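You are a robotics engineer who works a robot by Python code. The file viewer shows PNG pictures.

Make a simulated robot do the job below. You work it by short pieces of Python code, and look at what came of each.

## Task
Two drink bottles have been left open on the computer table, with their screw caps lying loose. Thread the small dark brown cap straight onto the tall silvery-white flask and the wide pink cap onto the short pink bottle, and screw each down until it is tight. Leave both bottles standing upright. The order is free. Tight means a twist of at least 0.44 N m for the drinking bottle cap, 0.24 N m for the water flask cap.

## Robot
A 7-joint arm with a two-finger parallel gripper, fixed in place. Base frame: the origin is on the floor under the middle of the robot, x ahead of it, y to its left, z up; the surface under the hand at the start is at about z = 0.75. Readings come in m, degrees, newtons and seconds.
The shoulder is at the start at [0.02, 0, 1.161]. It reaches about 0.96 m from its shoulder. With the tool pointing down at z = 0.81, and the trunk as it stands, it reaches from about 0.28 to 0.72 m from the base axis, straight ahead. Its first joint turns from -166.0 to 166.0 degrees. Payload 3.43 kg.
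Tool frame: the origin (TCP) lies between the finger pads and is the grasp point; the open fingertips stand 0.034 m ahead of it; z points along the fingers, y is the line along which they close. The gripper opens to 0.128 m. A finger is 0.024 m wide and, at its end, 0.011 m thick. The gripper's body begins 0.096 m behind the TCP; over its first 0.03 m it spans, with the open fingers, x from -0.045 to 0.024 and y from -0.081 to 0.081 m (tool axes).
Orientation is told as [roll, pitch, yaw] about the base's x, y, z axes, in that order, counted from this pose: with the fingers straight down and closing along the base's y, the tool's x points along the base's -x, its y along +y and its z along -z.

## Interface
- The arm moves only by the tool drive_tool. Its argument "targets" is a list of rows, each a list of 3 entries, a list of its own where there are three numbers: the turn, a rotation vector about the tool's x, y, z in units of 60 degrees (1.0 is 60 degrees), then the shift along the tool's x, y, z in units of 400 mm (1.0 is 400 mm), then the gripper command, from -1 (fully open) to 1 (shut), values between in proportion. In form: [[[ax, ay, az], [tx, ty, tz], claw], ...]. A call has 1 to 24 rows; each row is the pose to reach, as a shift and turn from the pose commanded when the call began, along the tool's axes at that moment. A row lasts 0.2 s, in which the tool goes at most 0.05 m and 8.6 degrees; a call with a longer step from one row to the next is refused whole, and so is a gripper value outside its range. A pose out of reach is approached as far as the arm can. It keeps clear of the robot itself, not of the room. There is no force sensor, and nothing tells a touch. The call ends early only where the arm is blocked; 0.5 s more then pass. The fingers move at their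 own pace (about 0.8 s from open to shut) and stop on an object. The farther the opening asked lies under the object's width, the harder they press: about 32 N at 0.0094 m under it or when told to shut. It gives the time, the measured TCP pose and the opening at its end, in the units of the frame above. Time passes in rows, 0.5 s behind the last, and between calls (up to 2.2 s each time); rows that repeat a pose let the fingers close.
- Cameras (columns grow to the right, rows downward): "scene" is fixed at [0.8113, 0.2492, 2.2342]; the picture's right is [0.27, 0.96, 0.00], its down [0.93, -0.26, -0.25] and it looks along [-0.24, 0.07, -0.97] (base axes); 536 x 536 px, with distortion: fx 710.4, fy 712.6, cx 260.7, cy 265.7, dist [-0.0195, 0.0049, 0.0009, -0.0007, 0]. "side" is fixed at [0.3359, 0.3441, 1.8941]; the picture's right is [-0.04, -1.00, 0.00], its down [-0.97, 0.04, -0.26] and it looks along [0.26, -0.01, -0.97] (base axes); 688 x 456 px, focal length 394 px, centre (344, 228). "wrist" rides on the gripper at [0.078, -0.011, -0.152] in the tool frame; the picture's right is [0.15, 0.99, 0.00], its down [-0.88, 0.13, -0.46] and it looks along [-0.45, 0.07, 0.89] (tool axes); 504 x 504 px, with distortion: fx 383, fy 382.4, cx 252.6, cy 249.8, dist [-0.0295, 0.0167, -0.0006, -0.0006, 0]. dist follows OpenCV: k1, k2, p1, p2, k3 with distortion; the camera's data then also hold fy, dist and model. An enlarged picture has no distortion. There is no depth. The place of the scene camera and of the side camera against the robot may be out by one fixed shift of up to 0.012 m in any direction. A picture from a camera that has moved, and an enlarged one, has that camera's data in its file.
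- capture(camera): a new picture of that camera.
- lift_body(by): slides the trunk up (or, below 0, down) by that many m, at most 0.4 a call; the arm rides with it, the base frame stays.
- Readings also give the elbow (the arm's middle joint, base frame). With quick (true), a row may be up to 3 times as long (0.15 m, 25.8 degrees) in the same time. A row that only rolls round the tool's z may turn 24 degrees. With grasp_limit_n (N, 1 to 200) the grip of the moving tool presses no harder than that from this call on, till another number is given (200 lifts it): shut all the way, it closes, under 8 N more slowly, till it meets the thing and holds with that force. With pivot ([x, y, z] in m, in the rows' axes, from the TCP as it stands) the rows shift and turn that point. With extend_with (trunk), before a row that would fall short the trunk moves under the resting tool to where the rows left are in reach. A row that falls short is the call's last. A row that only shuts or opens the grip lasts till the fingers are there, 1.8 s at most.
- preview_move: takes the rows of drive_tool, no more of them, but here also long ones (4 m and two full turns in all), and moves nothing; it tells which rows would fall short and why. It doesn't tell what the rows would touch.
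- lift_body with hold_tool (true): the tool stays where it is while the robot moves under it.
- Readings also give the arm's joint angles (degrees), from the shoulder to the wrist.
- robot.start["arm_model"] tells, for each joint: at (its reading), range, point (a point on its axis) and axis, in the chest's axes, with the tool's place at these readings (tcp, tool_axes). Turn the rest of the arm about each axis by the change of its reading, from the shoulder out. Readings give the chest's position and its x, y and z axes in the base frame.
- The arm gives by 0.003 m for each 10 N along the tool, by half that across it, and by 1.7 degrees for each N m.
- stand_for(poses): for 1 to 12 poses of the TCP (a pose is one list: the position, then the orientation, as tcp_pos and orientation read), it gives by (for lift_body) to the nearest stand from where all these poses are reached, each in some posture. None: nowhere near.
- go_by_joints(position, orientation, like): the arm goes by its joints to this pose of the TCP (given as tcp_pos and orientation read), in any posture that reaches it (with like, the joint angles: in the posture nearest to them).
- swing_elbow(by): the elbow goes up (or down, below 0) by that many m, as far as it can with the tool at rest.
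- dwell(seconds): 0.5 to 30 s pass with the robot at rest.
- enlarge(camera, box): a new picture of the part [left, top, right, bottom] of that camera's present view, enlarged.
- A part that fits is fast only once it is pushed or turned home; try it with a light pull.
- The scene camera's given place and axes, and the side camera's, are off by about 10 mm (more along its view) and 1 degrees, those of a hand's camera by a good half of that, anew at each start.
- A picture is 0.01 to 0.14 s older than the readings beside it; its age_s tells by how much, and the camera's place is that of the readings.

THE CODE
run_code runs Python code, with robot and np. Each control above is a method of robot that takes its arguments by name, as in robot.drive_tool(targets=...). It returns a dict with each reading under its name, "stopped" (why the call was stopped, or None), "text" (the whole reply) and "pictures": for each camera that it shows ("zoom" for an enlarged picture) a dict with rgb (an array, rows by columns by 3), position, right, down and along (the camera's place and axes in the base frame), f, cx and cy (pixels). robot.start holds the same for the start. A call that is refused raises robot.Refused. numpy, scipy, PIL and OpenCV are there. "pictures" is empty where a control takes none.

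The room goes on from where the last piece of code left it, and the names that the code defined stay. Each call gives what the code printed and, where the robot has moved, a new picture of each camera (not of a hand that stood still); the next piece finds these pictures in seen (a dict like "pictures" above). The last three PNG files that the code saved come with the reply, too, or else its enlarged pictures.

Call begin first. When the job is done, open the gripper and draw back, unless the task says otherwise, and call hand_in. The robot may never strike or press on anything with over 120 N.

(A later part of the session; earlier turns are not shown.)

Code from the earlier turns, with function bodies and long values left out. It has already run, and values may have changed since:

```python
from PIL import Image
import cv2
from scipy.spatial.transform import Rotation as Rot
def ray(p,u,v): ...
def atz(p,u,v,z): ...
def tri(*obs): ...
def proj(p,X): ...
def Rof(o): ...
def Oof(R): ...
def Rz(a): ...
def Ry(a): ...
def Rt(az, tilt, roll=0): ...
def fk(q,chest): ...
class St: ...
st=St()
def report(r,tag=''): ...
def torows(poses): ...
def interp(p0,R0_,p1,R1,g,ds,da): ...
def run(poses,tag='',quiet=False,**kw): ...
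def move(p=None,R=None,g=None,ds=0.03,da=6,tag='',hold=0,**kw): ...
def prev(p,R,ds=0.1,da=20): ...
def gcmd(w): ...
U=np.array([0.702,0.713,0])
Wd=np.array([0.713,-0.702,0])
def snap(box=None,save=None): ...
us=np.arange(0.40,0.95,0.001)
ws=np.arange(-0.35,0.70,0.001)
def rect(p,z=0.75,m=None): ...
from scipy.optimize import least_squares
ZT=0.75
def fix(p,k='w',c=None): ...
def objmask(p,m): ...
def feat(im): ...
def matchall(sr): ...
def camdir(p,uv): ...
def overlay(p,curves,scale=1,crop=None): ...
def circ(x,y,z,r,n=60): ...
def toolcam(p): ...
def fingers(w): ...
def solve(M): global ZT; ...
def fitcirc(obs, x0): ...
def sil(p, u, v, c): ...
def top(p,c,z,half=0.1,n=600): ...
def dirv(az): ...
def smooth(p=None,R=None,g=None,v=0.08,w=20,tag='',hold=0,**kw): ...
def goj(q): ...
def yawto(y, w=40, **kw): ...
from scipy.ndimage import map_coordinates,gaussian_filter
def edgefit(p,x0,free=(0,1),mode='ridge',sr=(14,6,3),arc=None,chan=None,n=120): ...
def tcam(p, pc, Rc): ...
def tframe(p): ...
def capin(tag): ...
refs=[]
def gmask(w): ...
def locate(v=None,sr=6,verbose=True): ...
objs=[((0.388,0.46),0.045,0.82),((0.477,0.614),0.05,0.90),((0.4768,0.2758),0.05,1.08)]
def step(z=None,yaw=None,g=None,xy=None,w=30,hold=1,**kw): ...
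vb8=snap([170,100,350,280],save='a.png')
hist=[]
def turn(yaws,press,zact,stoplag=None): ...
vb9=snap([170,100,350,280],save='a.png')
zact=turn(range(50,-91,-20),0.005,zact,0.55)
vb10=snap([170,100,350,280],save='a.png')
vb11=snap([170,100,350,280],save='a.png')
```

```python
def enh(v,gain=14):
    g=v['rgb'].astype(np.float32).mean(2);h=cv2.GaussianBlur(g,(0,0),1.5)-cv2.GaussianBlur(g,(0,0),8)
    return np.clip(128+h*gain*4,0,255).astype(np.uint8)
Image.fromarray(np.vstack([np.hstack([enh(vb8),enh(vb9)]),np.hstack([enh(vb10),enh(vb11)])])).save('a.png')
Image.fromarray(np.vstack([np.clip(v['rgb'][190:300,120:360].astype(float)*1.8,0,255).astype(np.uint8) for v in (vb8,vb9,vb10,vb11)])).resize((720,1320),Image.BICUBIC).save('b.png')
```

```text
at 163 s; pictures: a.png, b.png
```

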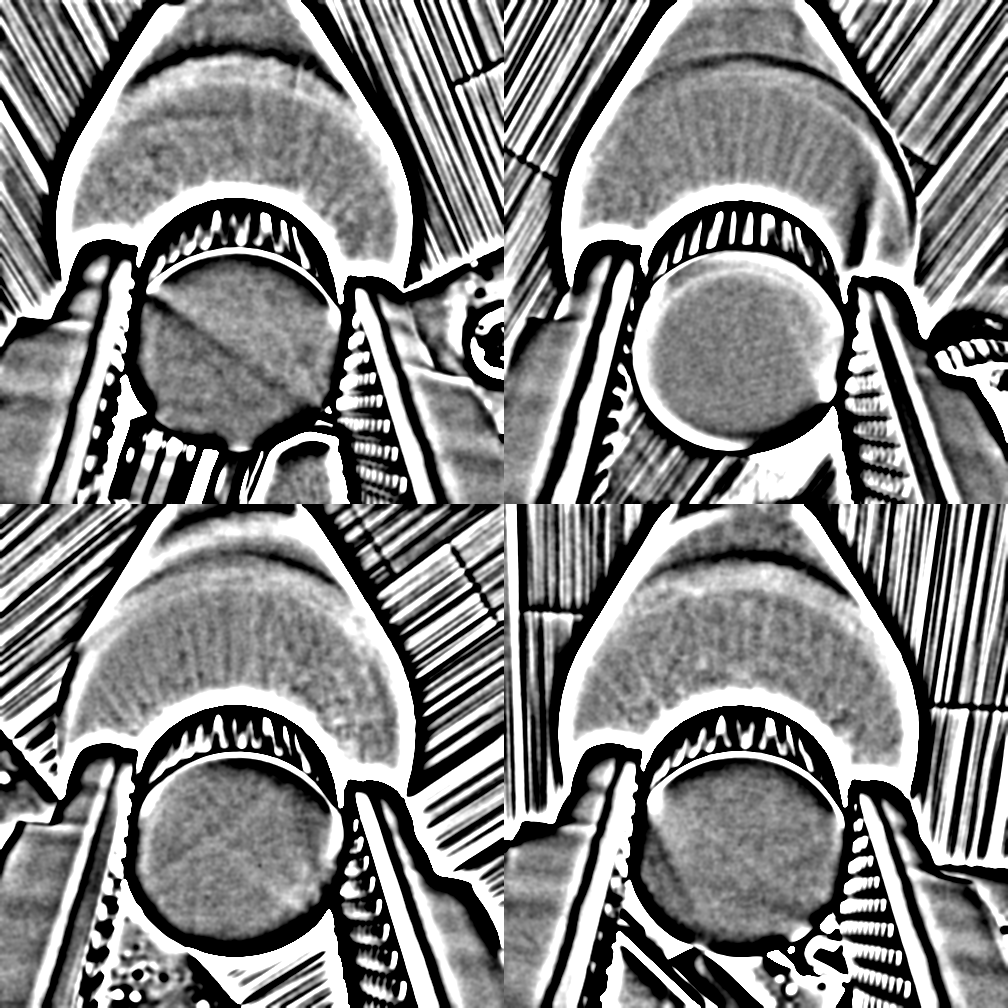

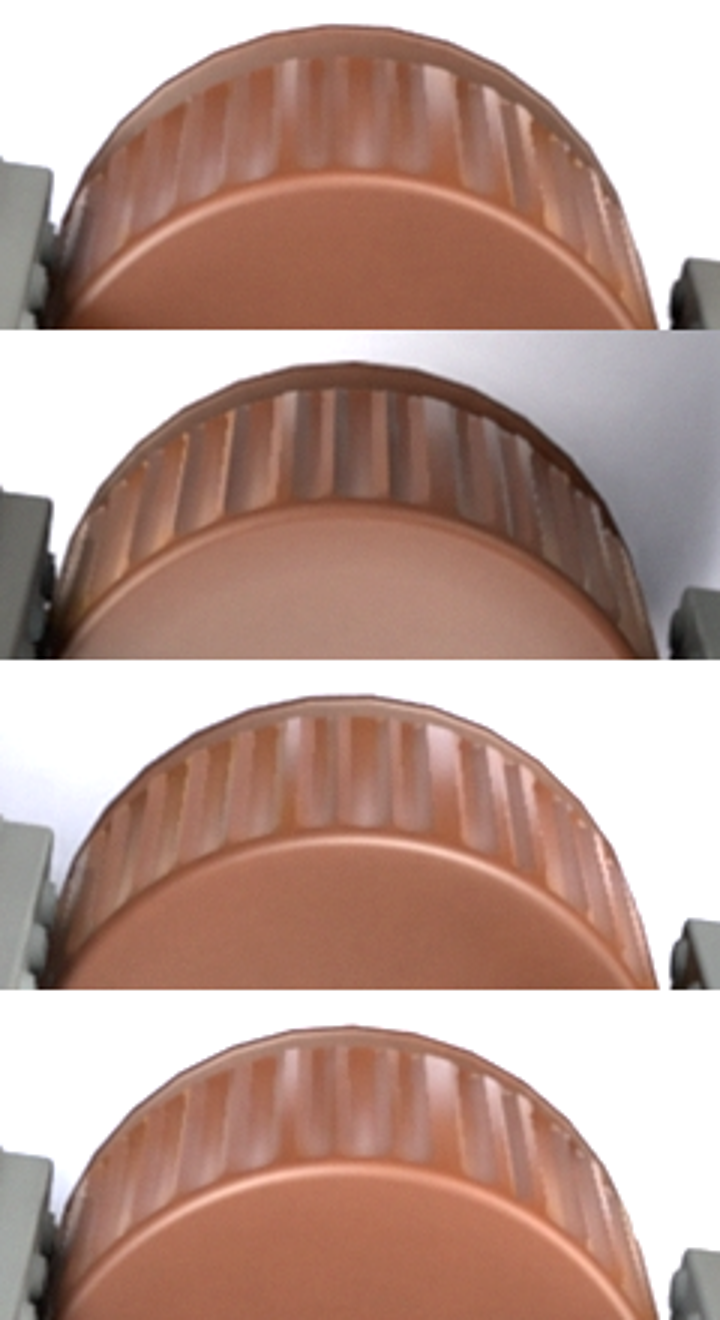

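```python
def ringprof(v,zr,r0=0.0208,a0=125,a1=235,mode='dark_in'):
    q=tframe(v);g=gaussian_filter(v['rgb'].astype(float).mean(2),0.7)
    t=np.radians(np.arange(a0,a1,0.25));rs=np.arange(r0-.003,r0+.003,.00002)
    P=np.stack([rs[None]*np.cos(t)[:,None],rs[None]*np.sin(t)[:,None],zr+0*rs[None]*t[:,None]],-1)
    uv=proj(q,P.reshape(-1,3)).reshape(len(t),len(rs),2)
    I=map_coordinates(g,[uv[...,1],uv[...,0]],order=1,mode='nearest')
    d=np.gradient(gaussian_filter(I,(1,3)),axis=1);k=d.argmax(1)
    w=np.clip(d-0.5*d.max(1,keepdims=True),0,None)*(abs(np.arange(len(rs))[None]-k[:,None])<25);r=(w*rs).sum(1)/w.sum(1)
    res=r-np.polyval(np.polyfit(t-np.pi,r,4),t-np.pi)
    return t,r,res
def phase(v,zr,N=None):
    t,r,res=ringprof(v,zr)
    Ns=np.arange(16,49);A=np.array([(res*np.exp(-1j*n*(t-np.pi))).mean()*2 for n in Ns])
    if N is None: N=Ns[np.abs(A).argmax()]
    a=A[N-16];return N,round(abs(a)*1e3,3),round(float((-np.degrees(np.angle(a))/N)%(360/N)),2),round(r[len(r)//2-30:len(r)//2+30].mean()*1e3,3)
for v in (vb8,vb9,vb10,vb11): print(phase(v,-0.043))
RB=[210,150,300,240]
v=snap(RB,save='a.png');print(phase(v,-0.043))
for y in (-144,-148):
    step(None,y,w=10);v=snap(RB);print(phase(v,-0.043))
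Image.fromarray(v['rgb']).save('b.png')
```

```text
(np.int64(33), np.float64(0.038), 9.65, np.float64(21.202))
(np.int64(32), np.float64(0.041), 5.01, np.float64(20.665))
(np.int64(32), np.float64(0.038), 2.03, np.float64(20.549))
(np.int64(31), np.float64(0.036), 5.56, np.float64(20.477))
(np.int64(31), np.float64(0.038), 5.4, np.float64(20.463))
z 1.0712 yaw -144 open 0.0401 read dp [0.3 0.  6.3] dR [ 0.1 -0.1  0.2] q7 162.9   loc n 22 res 0.06 dp [-0.44 -1.26  7.52] dR [0.36 0.02 0.22]
(np.int64(31), np.float64(0.038), 5.27, np.float64(20.505))
z 1.0712 yaw -148 open 0.0401 read dp [0.1 0.2 6.2] dR [0.1 0.1 0.3] q7 166.4   loc n 21 res 0.04 dp [-0.24  0.66  6.26] dR [0.12 0.03 0.26]
(np.int64(31), np.float64(0.038), 5.57, np.float64(20.481))
at 164 s; pictures: scene, wrist, side, a.png, b.png
```

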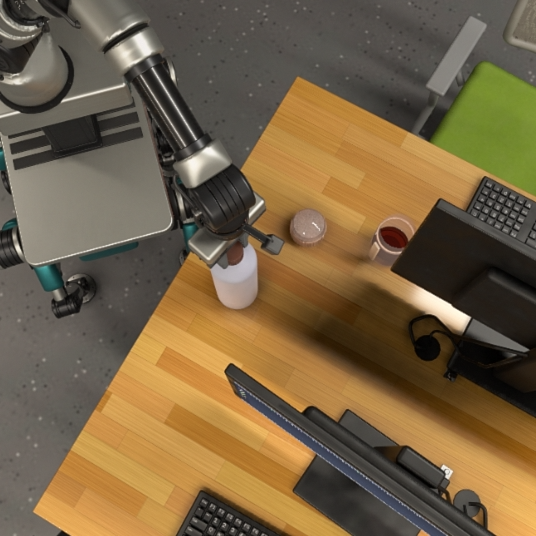

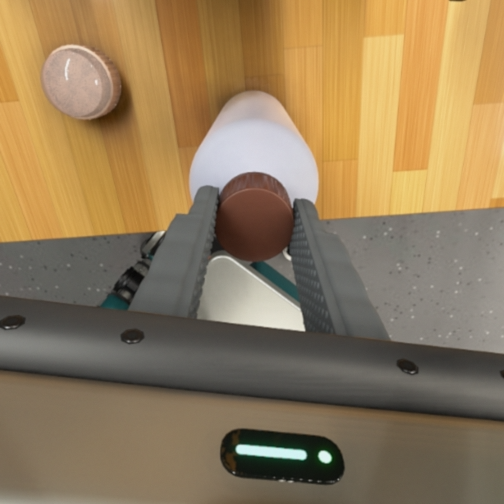

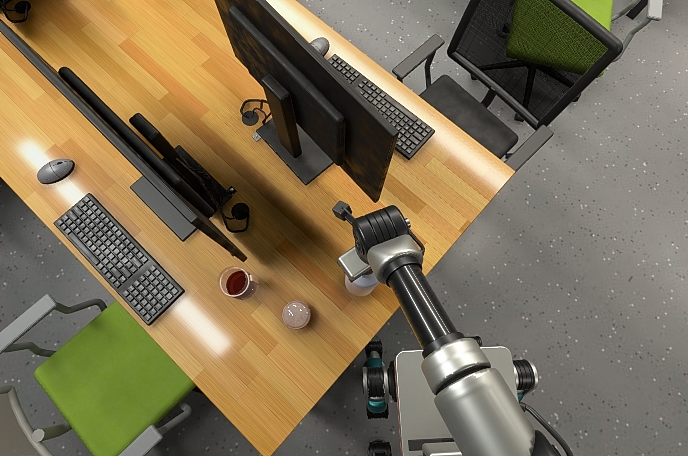

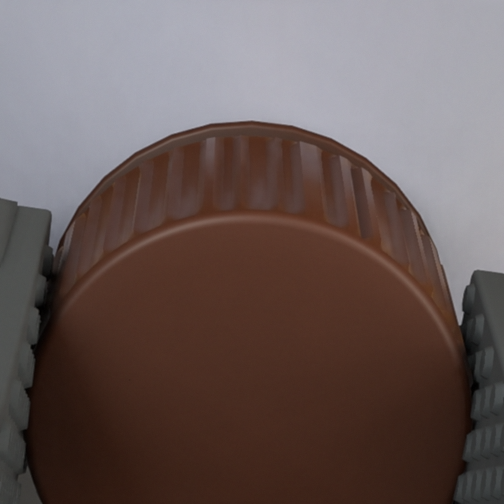

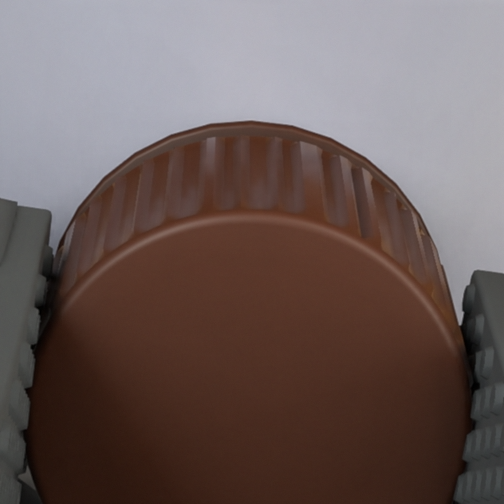

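```python
print(fk(st.last['joint angles'],np.array(st.last['chest position']))[0],st.last['tcp_pos'],st.p)
locate();locate()
step(1.0770)
step(None,g=gcmd(0.06),hold=2);locate()
v=snap(RB,save='a.png');print(phase(v,-0.043))
step(1.085)
for y in (-100,-104,-108,-112,-108,-104): step(None,y,w=(40 if y==-100 else 10))
```

```text
[0.4766 0.2759 1.0755] [0.4769, 0.276, 1.0774] [0.4768 0.2758 1.0712]
   loc n 21 res 0.04 dp [-0.36  0.33  6.35] dR [0.17 0.01 0.28]
   loc n 21 res 0.05 dp [-0.47  0.31  6.17] dR [ 0.16 -0.01  0.28]
z 1.0770 yaw -148 open 0.0401 read dp [-0.1  0.2  0.5] dR [ 0.1 -0.  -0.1] q7 166.7   loc n 21 res 0.03 dp [-1.23  0.08  0.48] dR [ 0.19 -0.1   0.05]
z 1.0770 yaw -148 open 0.0599 read dp [ 0.9 -1.2 -0.4] dR [ 0.2  0.  -0.1] q7 166.7   loc n 21 res 0.03 dp [-1.01 -0.07  0.35] dR [ 0.05  0.04 -0.09]
   loc n 21 res 0.04 dp [-1.05 -0.42  0.5 ] dR [ 0.1   0.04 -0.07]
(np.int64(33), np.float64(0.039), 6.46, np.float64(21.402))
z 1.0850 yaw -148 open 0.0599 read dp [-0.5 -1.   0.2] dR [ 0.2  0.  -0.1] q7 167.0   loc n 22 res 0.04 dp [-1.47 -1.05  1.08] dR [ 0.35 -0.06 -0.06]
z 1.0850 yaw -100 open 0.0599 read dp [-0.4 -0.9  0.1] dR [0.  0.  0.1] q7 123.2   loc n 19 res 0.04 dp [-1.58 -0.25  0.33] dR [ 0.08 -0.17  0.04]
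z 1.0850 yaw -104 open 0.0599 read dp [0.8 0.8 1. ] dR [0.  0.1 0.3] q7 126.8   loc n 19 res 0.04 dp [-0.57  2.07  0.62] dR [-0.11 -0.04  0.2 ]
z 1.0850 yaw -108 open 0.0599 read dp [-0.3  0.2  0.7] dR [ 0.1 -0.   0.2] q7 130.5   loc n 21 res 0.03 dp [-1.05  0.02  0.53] dR [ 0.15 -0.08  0.1 ]
z 1.0850 yaw -112 open 0.0599 read dp [-0.7  0.6 -0.8] dR [0.1 0.1 0.1] q7 134.2   loc n 18 res 0.04 dp [-2.31 -0.17 -0.39] dR [ 0.23 -0.16  0.14]
z 1.0850 yaw -108 open 0.0599 read dp [-0.1 -0.1  0.3] dR [ 0.1  0.1 -0.1] q7 130.7   loc n 20 res 0.03 dp [-1.38  0.05 -0.5 ] dR [ 0.16 -0.15 -0.11]
z 1.0850 yaw -104 open 0.0599 read dp [ 0.   0.7 -0.2] dR [ 0.2 -0.  -0.2] q7 127.2   loc n 20 res 0.04 dp [-1.73  1.15  0.42] dR [-0.02 -0.19 -0.28]
at 174 s; pictures: scene, wrist, side, a.png
```

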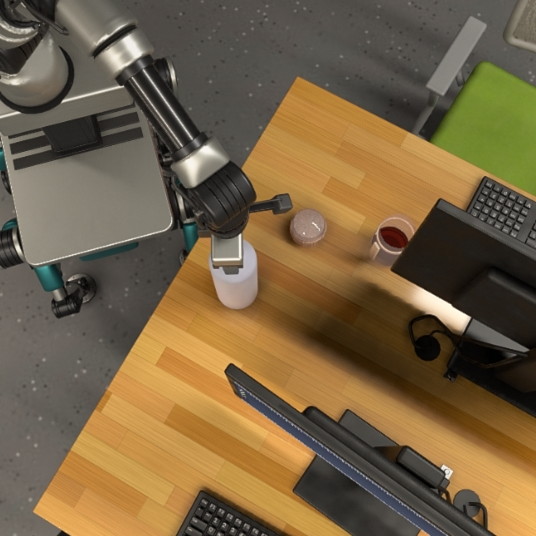

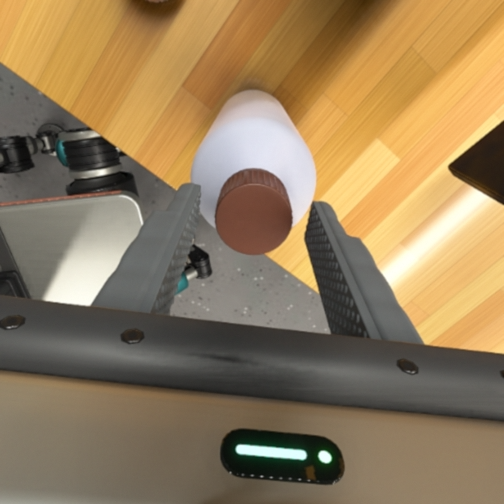

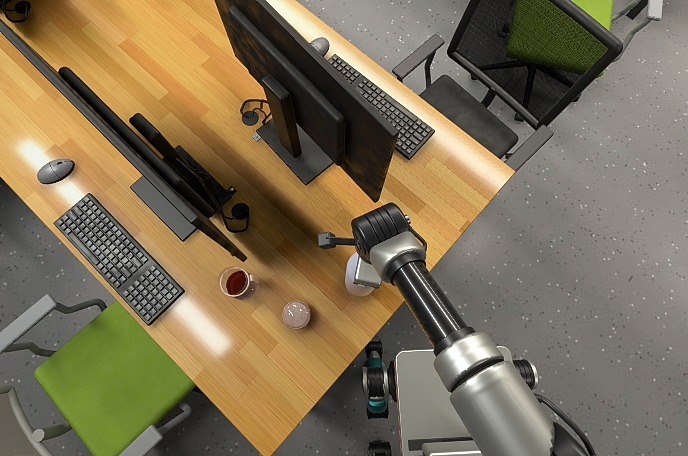

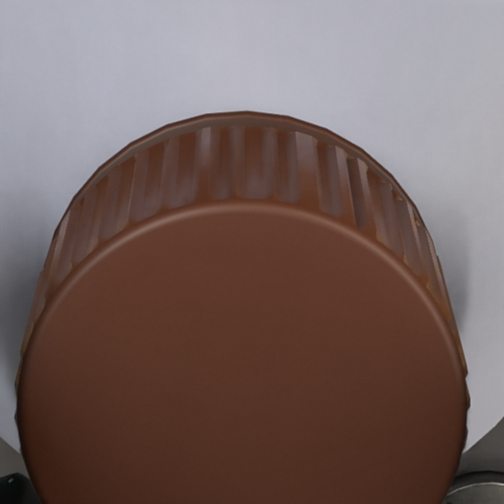

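```python
yawto(70,w=40)
v=snap([190,130,330,270])
xt,e=edgefit(tframe(v),[0,0,-.0145-.0073,.0208],free=(0,1),mode='abs',sr=(14,6,3),arc=[(-80,80)]);print(xt*1000,e)
step(1.0772)
step(None,g=gcmd(0.046));step(None,g=1.0,hold=2)
v=snap(RB,save='a.png');print(phase(v,-0.043,32))
step(1.0772-0.010)
v=snap(RB);print(phase(v,-0.043,32))
for y in (66,62,58,54,50):
    step(None,y,w=10);v=snap(RB);print('      ',phase(v,-0.043,32))
Image.fromarray(v['rgb']).save('b.png')
```

```text
yaw 70 t 179.5 p [0.4776, 0.2756, 1.0852] o [0.0, 0.1, 70.1] open 0.0599 | dp(mm) [ 0.8 -0.2  0.2] dR [-0.09  0.03  0.1 ] | q [-19.8, 29.5, 15.8, 87.8, -8.5, 64.0, -32.7] elb [0.2124, 0.081, 1.4554] ch 1.1611 
[  0.0323   1.3158 -21.8     20.8   ] 0.5488200386132556
z 1.0772 yaw 70 open 0.0599 read dp [ 1.4  0.4 -0.1] dR [-0.1  0.   0. ] q7 -32.5   loc n 17 res 0.03 dp [-0.23  0.85  0.66] dR [-0.05  0.13  0.  ]
z 1.0772 yaw 70 open 0.0462 read dp [ 1.4  0.4 -0.2] dR [-0.1  0.   0. ] q7 -32.5   loc n 25 res 0.02 dp [-0.11  1.34  0.74] dR [-0.14  0.17 -0.01]
z 1.0772 yaw 70 open 0.0407 read dp [ 1.3  0.5 -0.2] dR [0.  0.1 0. ] q7 -32.4   loc n 26 res 0.03 dp [-0.27  1.28  0.75] dR [-0.11  0.17 -0.08]
(32, np.float64(0.04), 1.27, np.float64(20.897))
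z 1.0672 yaw 70 open 0.0407 read dp [1.5 0.3 9.6] dR [ 0.2 -0.3 -0.2] q7 -32.4   loc n 7 res 0.03 dp [ 0.56  1.42 10.64] dR [-0.11  0.06 -0.11]
(32, np.float64(0.04), 1.05, np.float64(20.84))
z 1.0672 yaw 66 open 0.0407 read dp [1.2 0.9 9.7] dR [ 0.1 -0.2  0.7] q7 -29.4   loc n 9 res 0.06 dp [ 3.97  3.13 13.44] dR [ 0.01 -0.08 -2.11]
       (32, np.float64(0.039), 1.91, np.float64(20.858))
z 1.0672 yaw 62 open 0.0407 read dp [-0.7  1.6  9.3] dR [ 0.4 -0.2  0.8] q7 -25.9   loc n 9 res 0.05 dp [-0.12  2.81 12.51] dR [-0.01 -0.02  0.61]
       (32, np.float64(0.04), 2.12, np.float64(20.88))
z 1.0672 yaw 58 open 0.0407 read dp [-0.5  1.4  9.3] dR [ 0.1 -0.2  0.7] q7 -22.1   loc n 9 res 0.02 dp [ 0.41  2.36 12.42] dR [-0.01 -0.04  0.36]
       (32, np.float64(0.041), 2.34, np.float64(20.904))
z 1.0672 yaw 54 open 0.0407 read dp [ 0.2  0.3 10.4] dR [ 0.  -0.3  0.9] q7 -18.5   loc n 9 res 0.03 dp [ 0.66  1.78 13.34] dR [-0.03 -0.05  0.53]
       (32, np.float64(0.04), 2.36, np.float64(20.904))
z 1.0672 yaw 50 open 0.0407 read dp [ 0.5  0.  10.4] dR [ 0.2 -0.3  0.6] q7 -14.9   loc n 14 res 0.06 dp [ 1.55  1.57 10.76] dR [ 0.05 -0.08  0.3 ]
       (32, np.float64(0.04), 2.41, np.float64(20.917))
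at 188 s; pictures: scene, wrist, side, a.png, b.png
```

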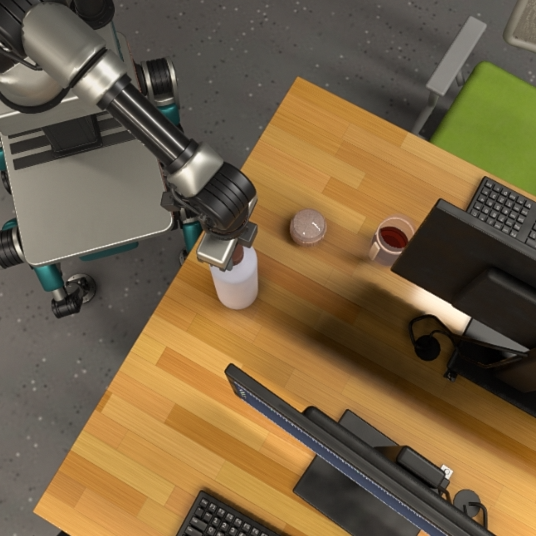

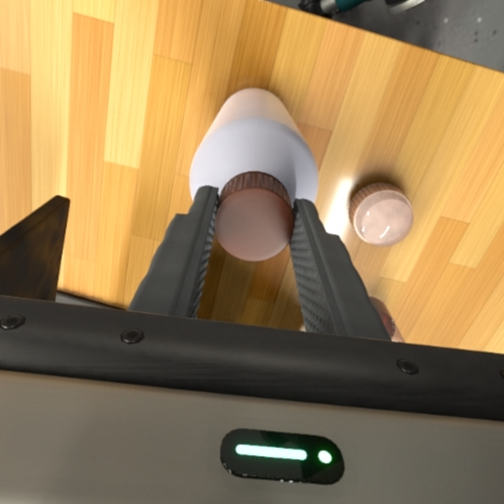

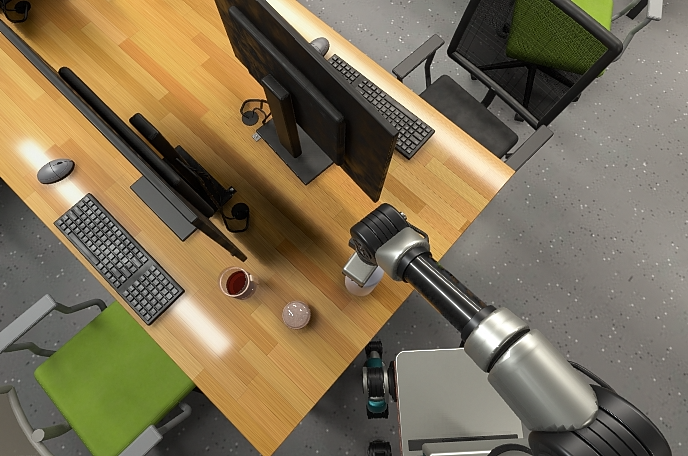

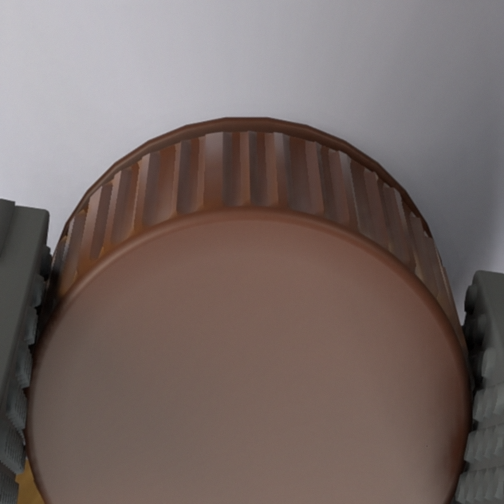

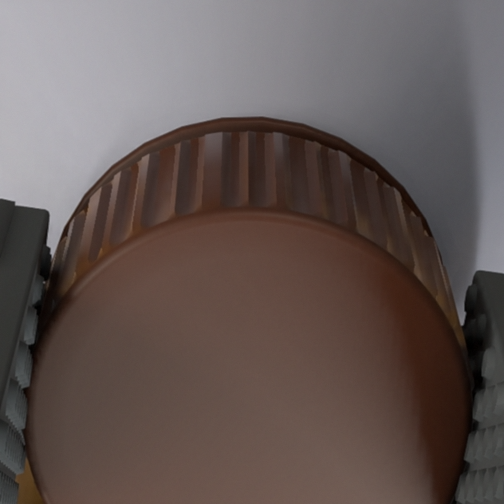

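```python
def locate(v=None,sr=5,verbose=True):
    v=snap() if v is None else v
    x0=np.r_[np.array(st.last['tcp_pos'])-st.p,Rot.from_matrix(Rof(st.last['orientation'])@st.R.T).as_rotvec()]
    def cam(x): return tcam(v,st.p+x[:3],Rot.from_rotvec(x[3:]).as_matrix()@st.R)
    q=cam(x0)
    m=objmask(q,gmask(st.last['opening']))
    im,ok=rect(q,ZT,m);f2=feat(rect(q,ZT)[0]);h=16;X=[];UV=[]
    for f,pts in refs:
        for x,y in pts:
            if min(x,y)<h+sr or y+h+sr>=f.shape[0] or x+h+sr>=f.shape[1] or not ok[y-h:y+h+1,x-h:x+h+1].all(): continue
            c=cv2.matchTemplate(f2[y-h-sr:y+h+sr+1,x-h-sr:x+h+sr+1],f[y-h:y+h+1,x-h:x+h+1],cv2.TM_CCOEFF_NORMED)
            _,mx,_,(bx,by)=cv2.minMaxLoc(c)
            if mx<0.65 or min(bx,by)<1 or max(bx,by)>2*sr-1: continue
            cy=c[by-1,bx]-2*mx+c[by+1,bx];cx=c[by,bx-1]-2*mx+c[by,bx+1]
            if cy>-0.007 or cx>-0.007: continue
            dx=bx-sr-0.5*(c[by,bx+1]-c[by,bx-1])/cx;dy=by-sr-0.5*(c[by+1,bx]-c[by-1,bx])/cy
            X1=(us[0]+y*.001)*U+(ws[0]+x*.001)*Wd+[0,0,ZT];X.append(X1);UV.append(proj(q,X1+dy*.001*U+dx*.001*Wd)[0])
    if len(X)<6: print('locate: too few',len(X));return np.r_[x0[:3]*1000,np.degrees(x0[3:])]
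    X=np.array(X);UV=np.array(UV)
    def res(x): return np.r_[(proj(cam(x),X)-UV).ravel()/0.15,(x-x0)[:3]/.001,(x-x0)[3:]/.003]
    r=least_squares(res,x0,loss='cauchy',x_scale=1e-3)
    out=np.r_[r.x[:3]*1000,np.degrees(r.x[3:])]
    if verbose: print('   loc n',len(X),'res %.2f'%(np.median(abs(r.fun[:-6]))*.15),'dp',np.round(out[:3],2),'dR',np.round(out[3:],2))
    return out
locate()
step(1.0772-0.0135)
v=snap(RB,save='a.png');print(phase(v,-0.043,32))
for y in (47,44,41,38):
    step(None,y,w=8);v=snap(RB);print('      ',phase(v,-0.043,32))
Image.fromarray(v['rgb']).save('b.png')
```

```text
loc n 35 res 0.04 dp [-0.11  0.35 10.26] dR [ 0.2  -0.22  0.76]
z 1.0637 yaw 50 open 0.0407 read dp [ 0.6  0.  13.9] dR [ 0.3 -0.5  0.5] q7 -14.6   loc n 36 res 0.03 dp [-0.27  0.21 13.73] dR [ 0.26 -0.4   0.44]
(32, np.float64(0.04), 2.44, np.float64(20.956))
z 1.0637 yaw 47 open 0.0407 read dp [ 0.5  0.  13.9] dR [ 0.3 -0.6  0.8] q7 -12.0   loc n 43 res 0.03 dp [-0.62  0.21 13.66] dR [ 0.21 -0.5   0.75]
       (32, np.float64(0.04), 4.77, np.float64(20.946))
z 1.0637 yaw 44 open 0.0407 read dp [ 0.5  0.1 13.9] dR [ 0.3 -0.4  1. ] q7 -9.4   loc n 44 res 0.03 dp [-0.11  0.25 13.62] dR [ 0.2  -0.43  0.87]
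       (32, np.float64(0.04), 5.76, np.float64(20.925))
z 1.0637 yaw 41 open 0.0407 read dp [ 0.3  0.7 13.8] dR [ 0.1 -0.4  0.8] q7 -6.5   loc n 37 res 0.05 dp [-0.17  1.1  13.68] dR [ 0.14 -0.4   0.78]
       (32, np.float64(0.039), 5.82, np.float64(20.911))
z 1.0637 yaw 38 open 0.0407 read dp [ 1.3  0.9 13.1] dR [ 0.1 -0.4  0.8] q7 -3.8   loc n 36 res 0.03 dp [ 0.04  1.04 13.6 ] dR [ 0.1  -0.45  0.81]
       (32, np.float64(0.039), 5.89, np.float64(20.884))
at 192 s; pictures: scene, wrist, side, a.png, b.png
```

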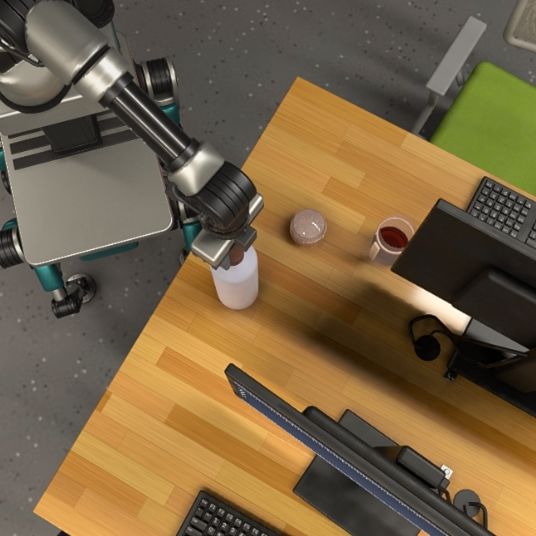

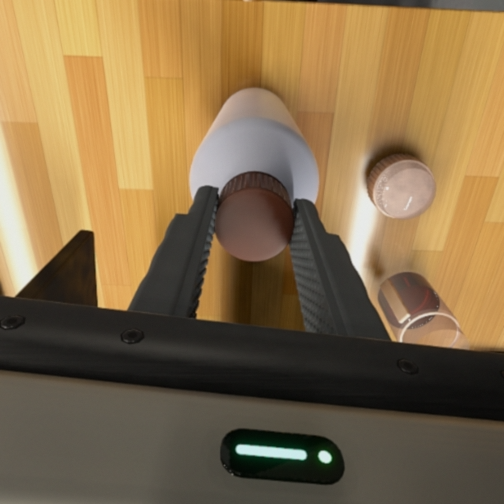

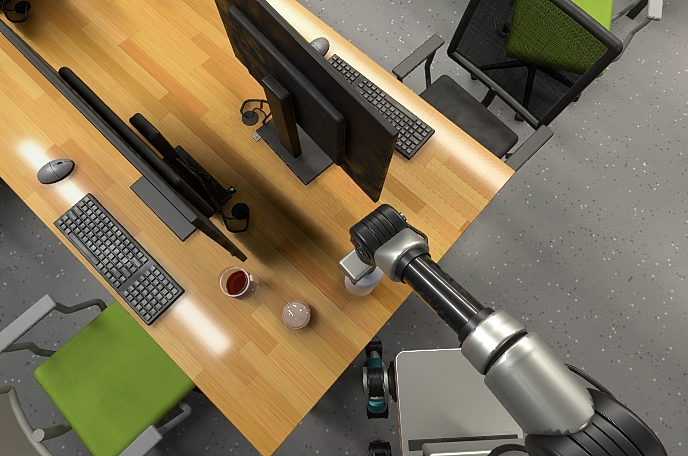

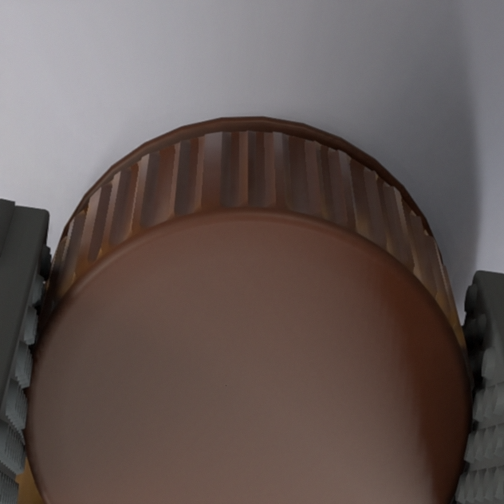

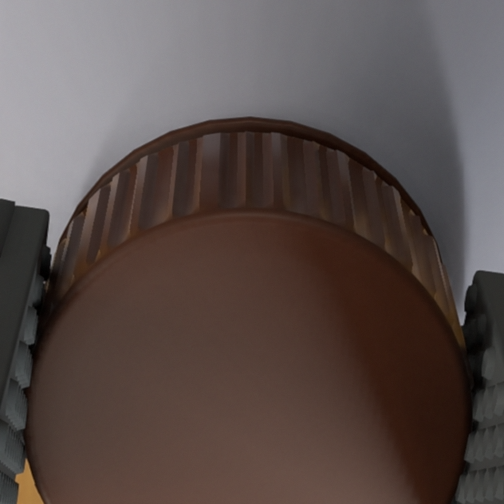

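```python
step(1.0768)
v=snap(RB,save='a.png');print(phase(v,-0.043,32))
step(None,g=gcmd(0.06),hold=2)
step(1.083)
step(None,56)
for y in (53,50,47,44,41,38): step(None,y,w=8)
```

```text
z 1.0768 yaw 38 open 0.0407 read dp [0.  1.5 0.6] dR [ 0.2 -0.5  0.1] q7 -3.2   loc n 36 res 0.04 dp [-0.11  0.36  0.56] dR [ 0.1  -0.45  0.11]
(32, np.float64(0.039), 5.98, np.float64(20.864))
z 1.0768 yaw 38 open 0.0597 read dp [-0.1  0.3 -0.4] dR [ 0.3 -0.   0.1] q7 -3.5   loc n 34 res 0.04 dp [-0.77 -0.03  0.27] dR [0.23 0.05 0.11]
z 1.0830 yaw 38 open 0.0597 read dp [ 0.  -0.7  1.3] dR [0.2 0.  0.1] q7 -3.6   loc n 38 res 0.04 dp [-0.24 -0.68  0.4 ] dR [0.28 0.03 0.09]
z 1.0830 yaw 56 open 0.0597 read dp [ 0.3 -0.2  1.2] dR [ 0.2  0.1 -0.1] q7 -20.0   loc n 26 res 0.02 dp [-0.4  -0.35  1.16] dR [ 0.18  0.1  -0.04]
z 1.0830 yaw 53 open 0.0597 read dp [0.2 0.  1. ] dR [0.3 0.1 0.4] q7 -17.5   loc n 26 res 0.02 dp [-0.72 -0.21  0.95] dR [0.2  0.09 0.35]
z 1.0830 yaw 50 open 0.0597 read dp [ 0.1  0.4 -0.6] dR [0.2 0.1 0.1] q7 -14.4   loc n 32 res 0.04 dp [-0.3   0.42  0.3 ] dR [ 0.21  0.09 -0.01]
z 1.0830 yaw 47 open 0.0597 read dp [ 0.2  0.2 -0.7] dR [0.2 0.1 0. ] q7 -11.7   loc n 40 res 0.03 dp [0.03 0.21 0.18] dR [0.2  0.1  0.01]
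z 1.0830 yaw 44 open 0.0597 read dp [-0.4  1.8 -1.9] dR [0.1 0.1 0.2] q7 -9.0   loc n 40 res 0.03 dp [-0.77  0.84  0.18] dR [0.18 0.09 0.25]
z 1.0830 yaw 41 open 0.0597 read dp [ 0.2  0.7 -0.8] dR [0.2 0.1 0.2] q7 -6.3   loc n 42 res 0.04 dp [-0.23  0.09  0.18] dR [0.23 0.03 0.21]
z 1.0830 yaw 38 open 0.0597 read dp [-0.8  0.4  0.1] dR [ 0.1 -0.   0. ] q7 -3.5   loc n 40 res 0.04 dp [-1.12  0.03  0.08] dR [0.29 0.   0.14]
at 202 s; pictures: scene, wrist, side, a.png
```

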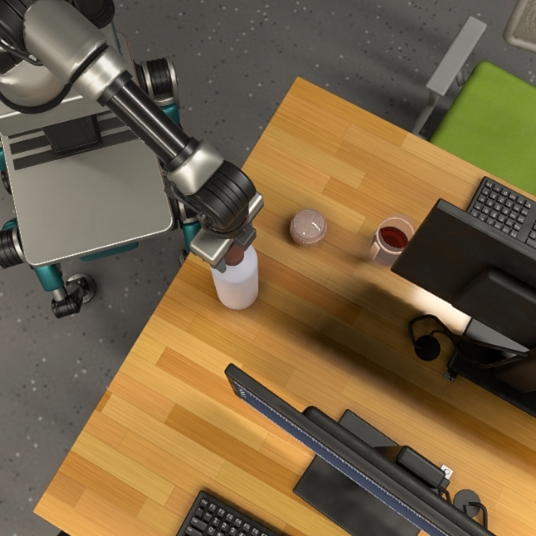

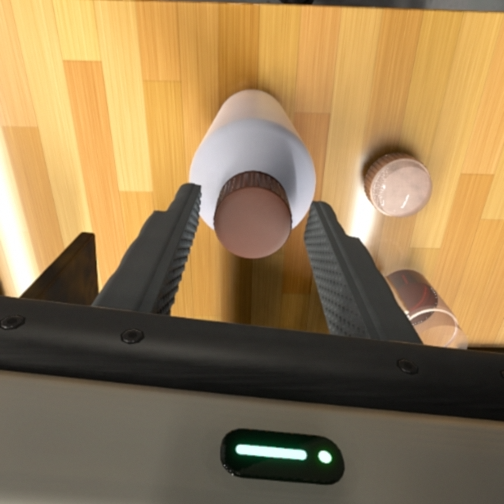

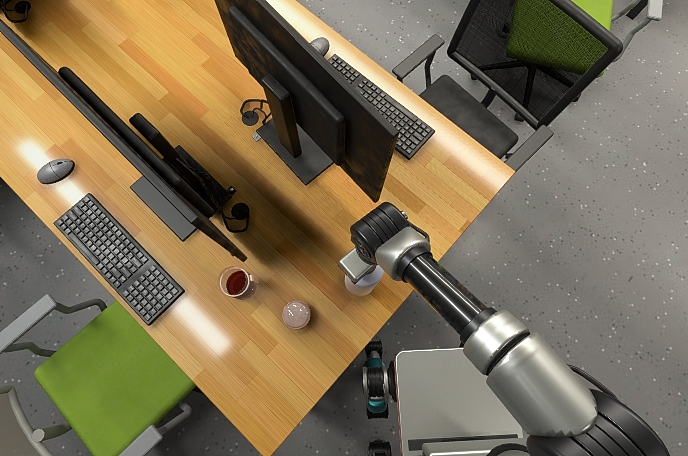

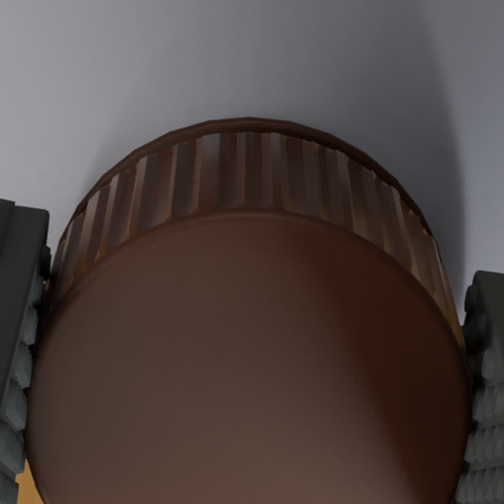

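```python
step(None,50)
v=snap([190,130,330,270])
xt,e=edgefit(tframe(v),[0,0,-.0145-.0053,.0208],free=(0,1),mode='abs',sr=(14,6,3),arc=[(-80,80)]);print(xt*1000,e)
step(1.0772)
step(None,g=gcmd(0.046));step(None,g=1.0,hold=2)
step(1.0772-0.0155)
v=snap(RB,save='a.png');print(phase(v,-0.043,32))
for y in (47,44,41,38):
    step(None,y,w=8);v=snap(RB);print('      ',phase(v,-0.043,32))
step(1.0770)
v=snap(RB,save='b.png');print(phase(v,-0.043,32))
```

```text
z 1.0830 yaw 50 open 0.0597 read dp [-0.3  0.7  1.2] dR [0.3 0.1 0. ] q7 -14.2   loc n 32 res 0.03 dp [-1.09  0.46  1.04] dR [ 0.21  0.07 -0.13]
[  0.6119  -0.4696 -19.8     20.8   ] 0.5138229239192675
z 1.0772 yaw 50 open 0.0597 read dp [0.  0.7 1.2] dR [ 0.4 -0.   0. ] q7 -14.2   loc n 31 res 0.04 dp [-0.54  0.52  1.21] dR [ 0.23  0.06 -0.12]
z 1.0772 yaw 50 open 0.0455 read dp [-0.1  0.7  1.1] dR [ 0.4 -0.   0. ] q7 -14.2   loc n 33 res 0.03 dp [-0.67  0.43  1.11] dR [ 0.24  0.05 -0.13]
z 1.0772 yaw 50 open 0.0401 read dp [0.2 0.4 1.1] dR [0.4 0.  0. ] q7 -14.2   loc n 35 res 0.03 dp [-0.47  0.19  1.1 ] dR [ 0.27  0.06 -0.13]
z 1.0617 yaw 50 open 0.0401 read dp [ 0.3  0.4 16.5] dR [ 0.4 -0.2  0. ] q7 -15.2   loc n 36 res 0.03 dp [-0.23  0.25 16.6 ] dR [ 0.43 -0.23 -0.05]
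(32, np.float64(0.033), 5.82, np.float64(20.231))
z 1.0617 yaw 47 open 0.0401 read dp [ 0.1  0.6 16.4] dR [ 0.4 -0.5  0.7] q7 -13.1   loc n 42 res 0.04 dp [-0.64  0.49 16.56] dR [ 0.44 -0.44  0.79]
       (32, np.float64(0.034), 7.05, np.float64(20.275))
z 1.0617 yaw 44 open 0.0401 read dp [ 0.1  1.1 16.4] dR [ 0.4 -0.4  0.8] q7 -10.3   loc n 42 res 0.03 dp [-0.74  1.05 16.58] dR [ 0.51 -0.37  0.8 ]
       (32, np.float64(0.035), 8.41, np.float64(20.29))
z 1.0617 yaw 41 open 0.0401 read dp [ 0.7  1.8 16.5] dR [ 0.5 -0.5  1. ] q7 -7.7   loc n 40 res 0.03 dp [-0.38  1.55 16.46] dR [ 0.53 -0.43  0.97]
       (32, np.float64(0.035), 9.14, np.float64(20.329))
z 1.0617 yaw 38 open 0.0401 read dp [ 0.8  1.5 16.3] dR [ 0.5 -0.6  1. ] q7 -5.0   loc n 38 res 0.03 dp [ 0.42  1.7  16.5 ] dR [ 0.57 -0.51  1.01]
       (32, np.float64(0.036), 9.17, np.float64(20.374))
z 1.0770 yaw 38 open 0.0401 read dp [0.3 0.5 1.6] dR [ 0.4 -0.4  0.3] q7 -4.4   loc n 34 res 0.04 dp [-0.12  0.84  1.36] dR [ 0.53 -0.35  0.28]
(32, np.float64(0.037), 8.89, np.float64(20.379))
at 213 s; pictures: scene, wrist, side, a.png, b.png
```

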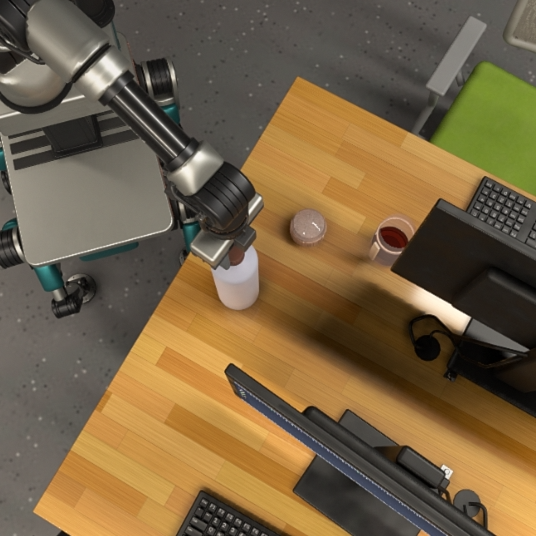

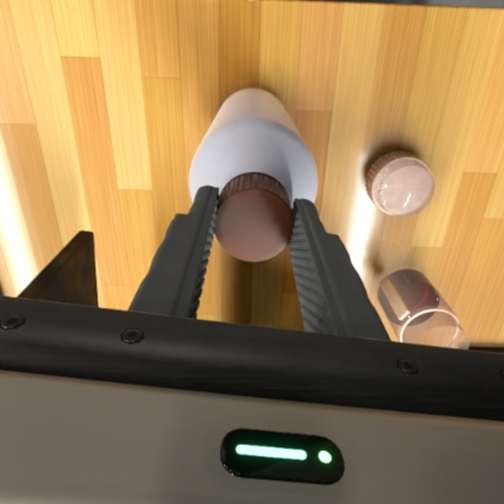

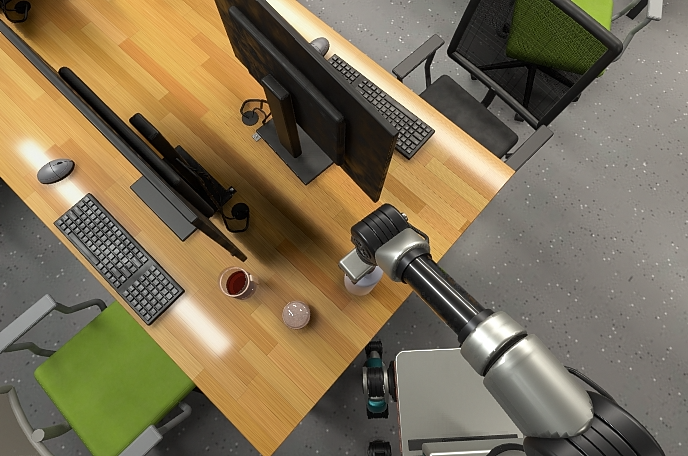

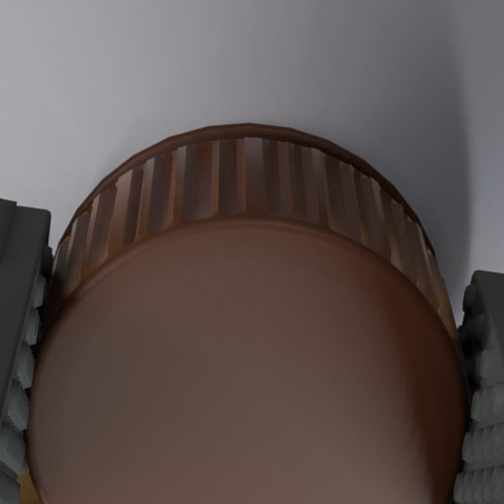

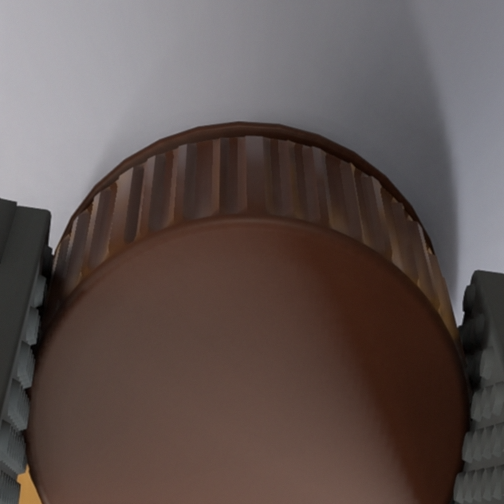

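```python
step(1.088)
v=snap(RB,save='a.png');print(phase(v,-0.043,32))
r=robot.enlarge(camera='scene',box=[190,220,290,320]);Image.fromarray(r['pictures']['zoom']['rgb']).save('b.png')
```

```text
z 1.0880 yaw 38 open 0.0401 read dp [0.1 1.  0.2] dR [0.2 0.1 0.1] q7 -4.4   loc n 40 res 0.04 dp [-0.46  0.47  0.32] dR [0.18 0.22 0.1 ]
(32, np.float64(0.035), 8.8, np.float64(20.271))
at 215 s; pictures: scene, wrist, side, a.png, b.png
```

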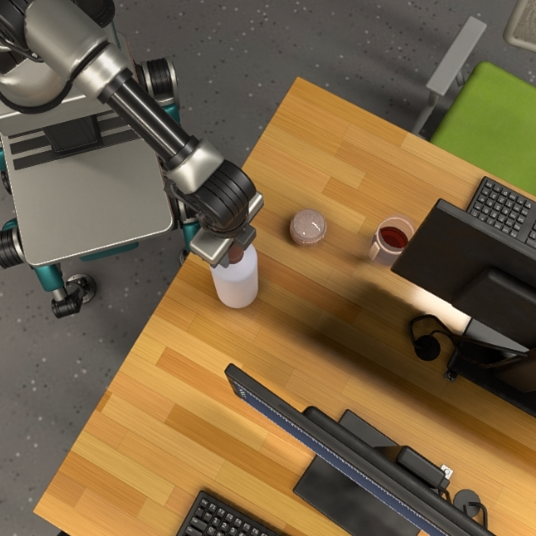

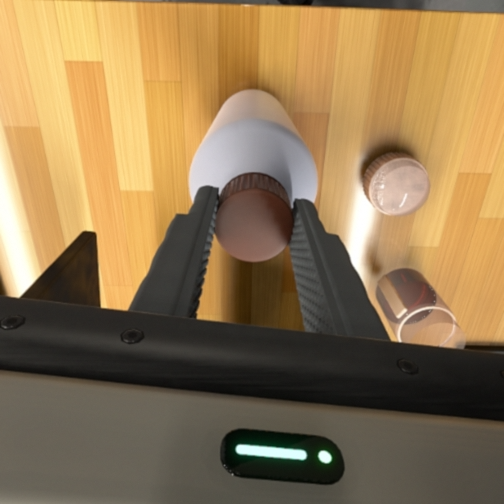

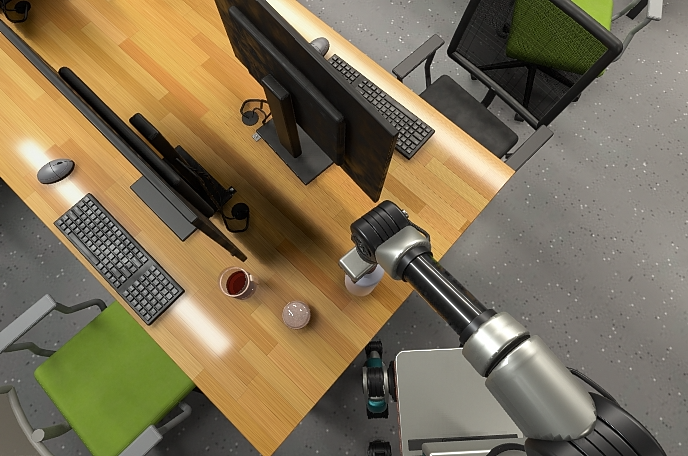

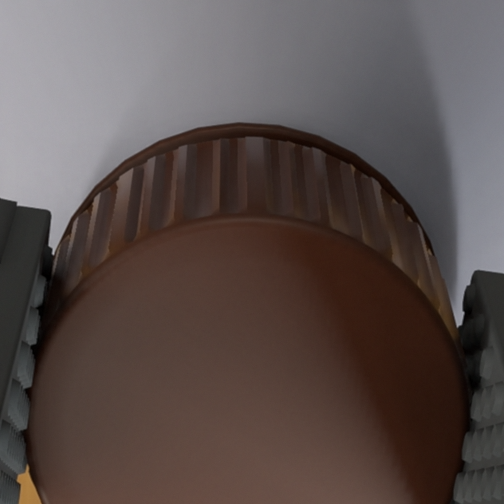

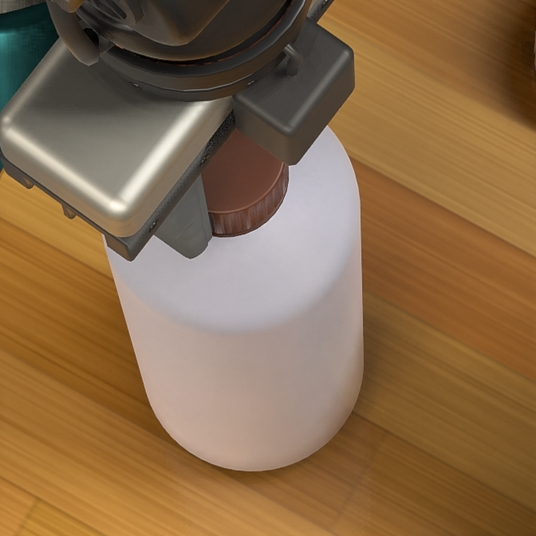

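```python
step(1.095)
step(None,133,w=30)
f2=np.array([0.595,0.118])
smooth([f2[0],f2[1],1.095],v=0.06)
objs[2]=(tuple(f2),0.05,1.08)
smooth([f2[0],f2[1],1.082],v=0.02)
step(1.079);step(1.0772)
run([(st.p,st.R,gcmd(w)) for w in (0.036,0.042,0.05,0.07)],'open')
smooth(st.p+[0,0,0.06],v=0.05)
v=snap([190,110,330,250]);q=tcam(v,st.p,st.R)
x,e=edgefit(q,[f2[0],f2[1],1.063,.0208],free=(0,1),mode='abs',sr=(14,6,3),arc=[(133-80,133+80)]);print(x,e)
overlay(q,[(circ(*x),'red')],2).save('a.png')
```

```text
z 1.0950 yaw 38 open 0.0401 read dp [ 0.1 -1.1 -0.1] dR [0.2 0.1 0.1] q7 -4.5   loc n 44 res 0.04 dp [-0.09 -0.44  0.35] dR [0.22 0.17 0.09]
z 1.0950 yaw 133 open 0.0401 read dp [ 1.5 -0.5  0. ] dR [0.  0.1 0. ] q7 -91.4   loc n 20 res 0.04 dp [-1.08 -0.59 -0.37] dR [-0.04  0.03 -0.15]
 t 223.6 p [0.5955, 0.1183, 1.0941] o [0.1, -0.1, 133.0] open 0.0401 | dp(mm) [ 0.5  0.3 -0.9] dR [0.   0.14 0.  ] | q [2.4, 38.7, 23.4, 72.3, -15.1, 72.2, -111.8] elb [0.2689, 0.0064, 1.4246] ch 1.1615 
 t 224.8 p [0.5951, 0.1174, 1.0823] o [0.1, -0.1, 133.0] open 0.0401 | dp(mm) [ 0.1 -0.6  0.3] dR [0.   0.14 0.  ] | q [2.5, 39.3, 23.3, 73.3, -15.4, 70.6, -111.7] elb [0.2747, 0.0038, 1.4193] ch 1.1615 
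z 1.0790 yaw 133 open 0.0401 read dp [ 1.3  0.1 -0.6] dR [ 0.1  0.1 -0. ] q7 -111.7   loc n 8 res 0.05 dp [-0.81 -0.15 -0.54] dR [-0.03  0.12 -0.03]
z 1.0772 yaw 133 open 0.0401 read dp [1.4 0.  0.9] dR [0.  0.1 0. ] q7 -111.7   loc n 8 res 0.05 dp [-0.15 -0.14  0.9 ] dR [-0.08  0.21 -0.04]
open t 227.6 p [0.595, 0.1172, 1.0779] o [0.0, 0.0, 132.9] open 0.0706 | dp(mm) [ 0.  -0.8  0.7] dR [ 0.   0.  -0.1] | q [2.6, 39.5, 23.2, 73.9, -15.5, 69.7, -111.7] elb [0.2739, 0.0032, 1.4177] ch 1.1603 
 t 229.4 p [0.5946, 0.1189, 1.1367] o [0.1, 0.0, 132.9] open 0.0706 | dp(mm) [-0.4  0.9 -0.5] dR [-0.07  0.07 -0.1 ] | q [2.2, 37.2, 24.0, 67.8, -14.6, 77.9, -112.5] elb [0.2622, 0.0054, 1.4308] ch 1.1603 
[0.5948 0.117  1.063  0.0208] 0.23865604786153516
at 229 s; pictures: scene, wrist, side, a.png
```

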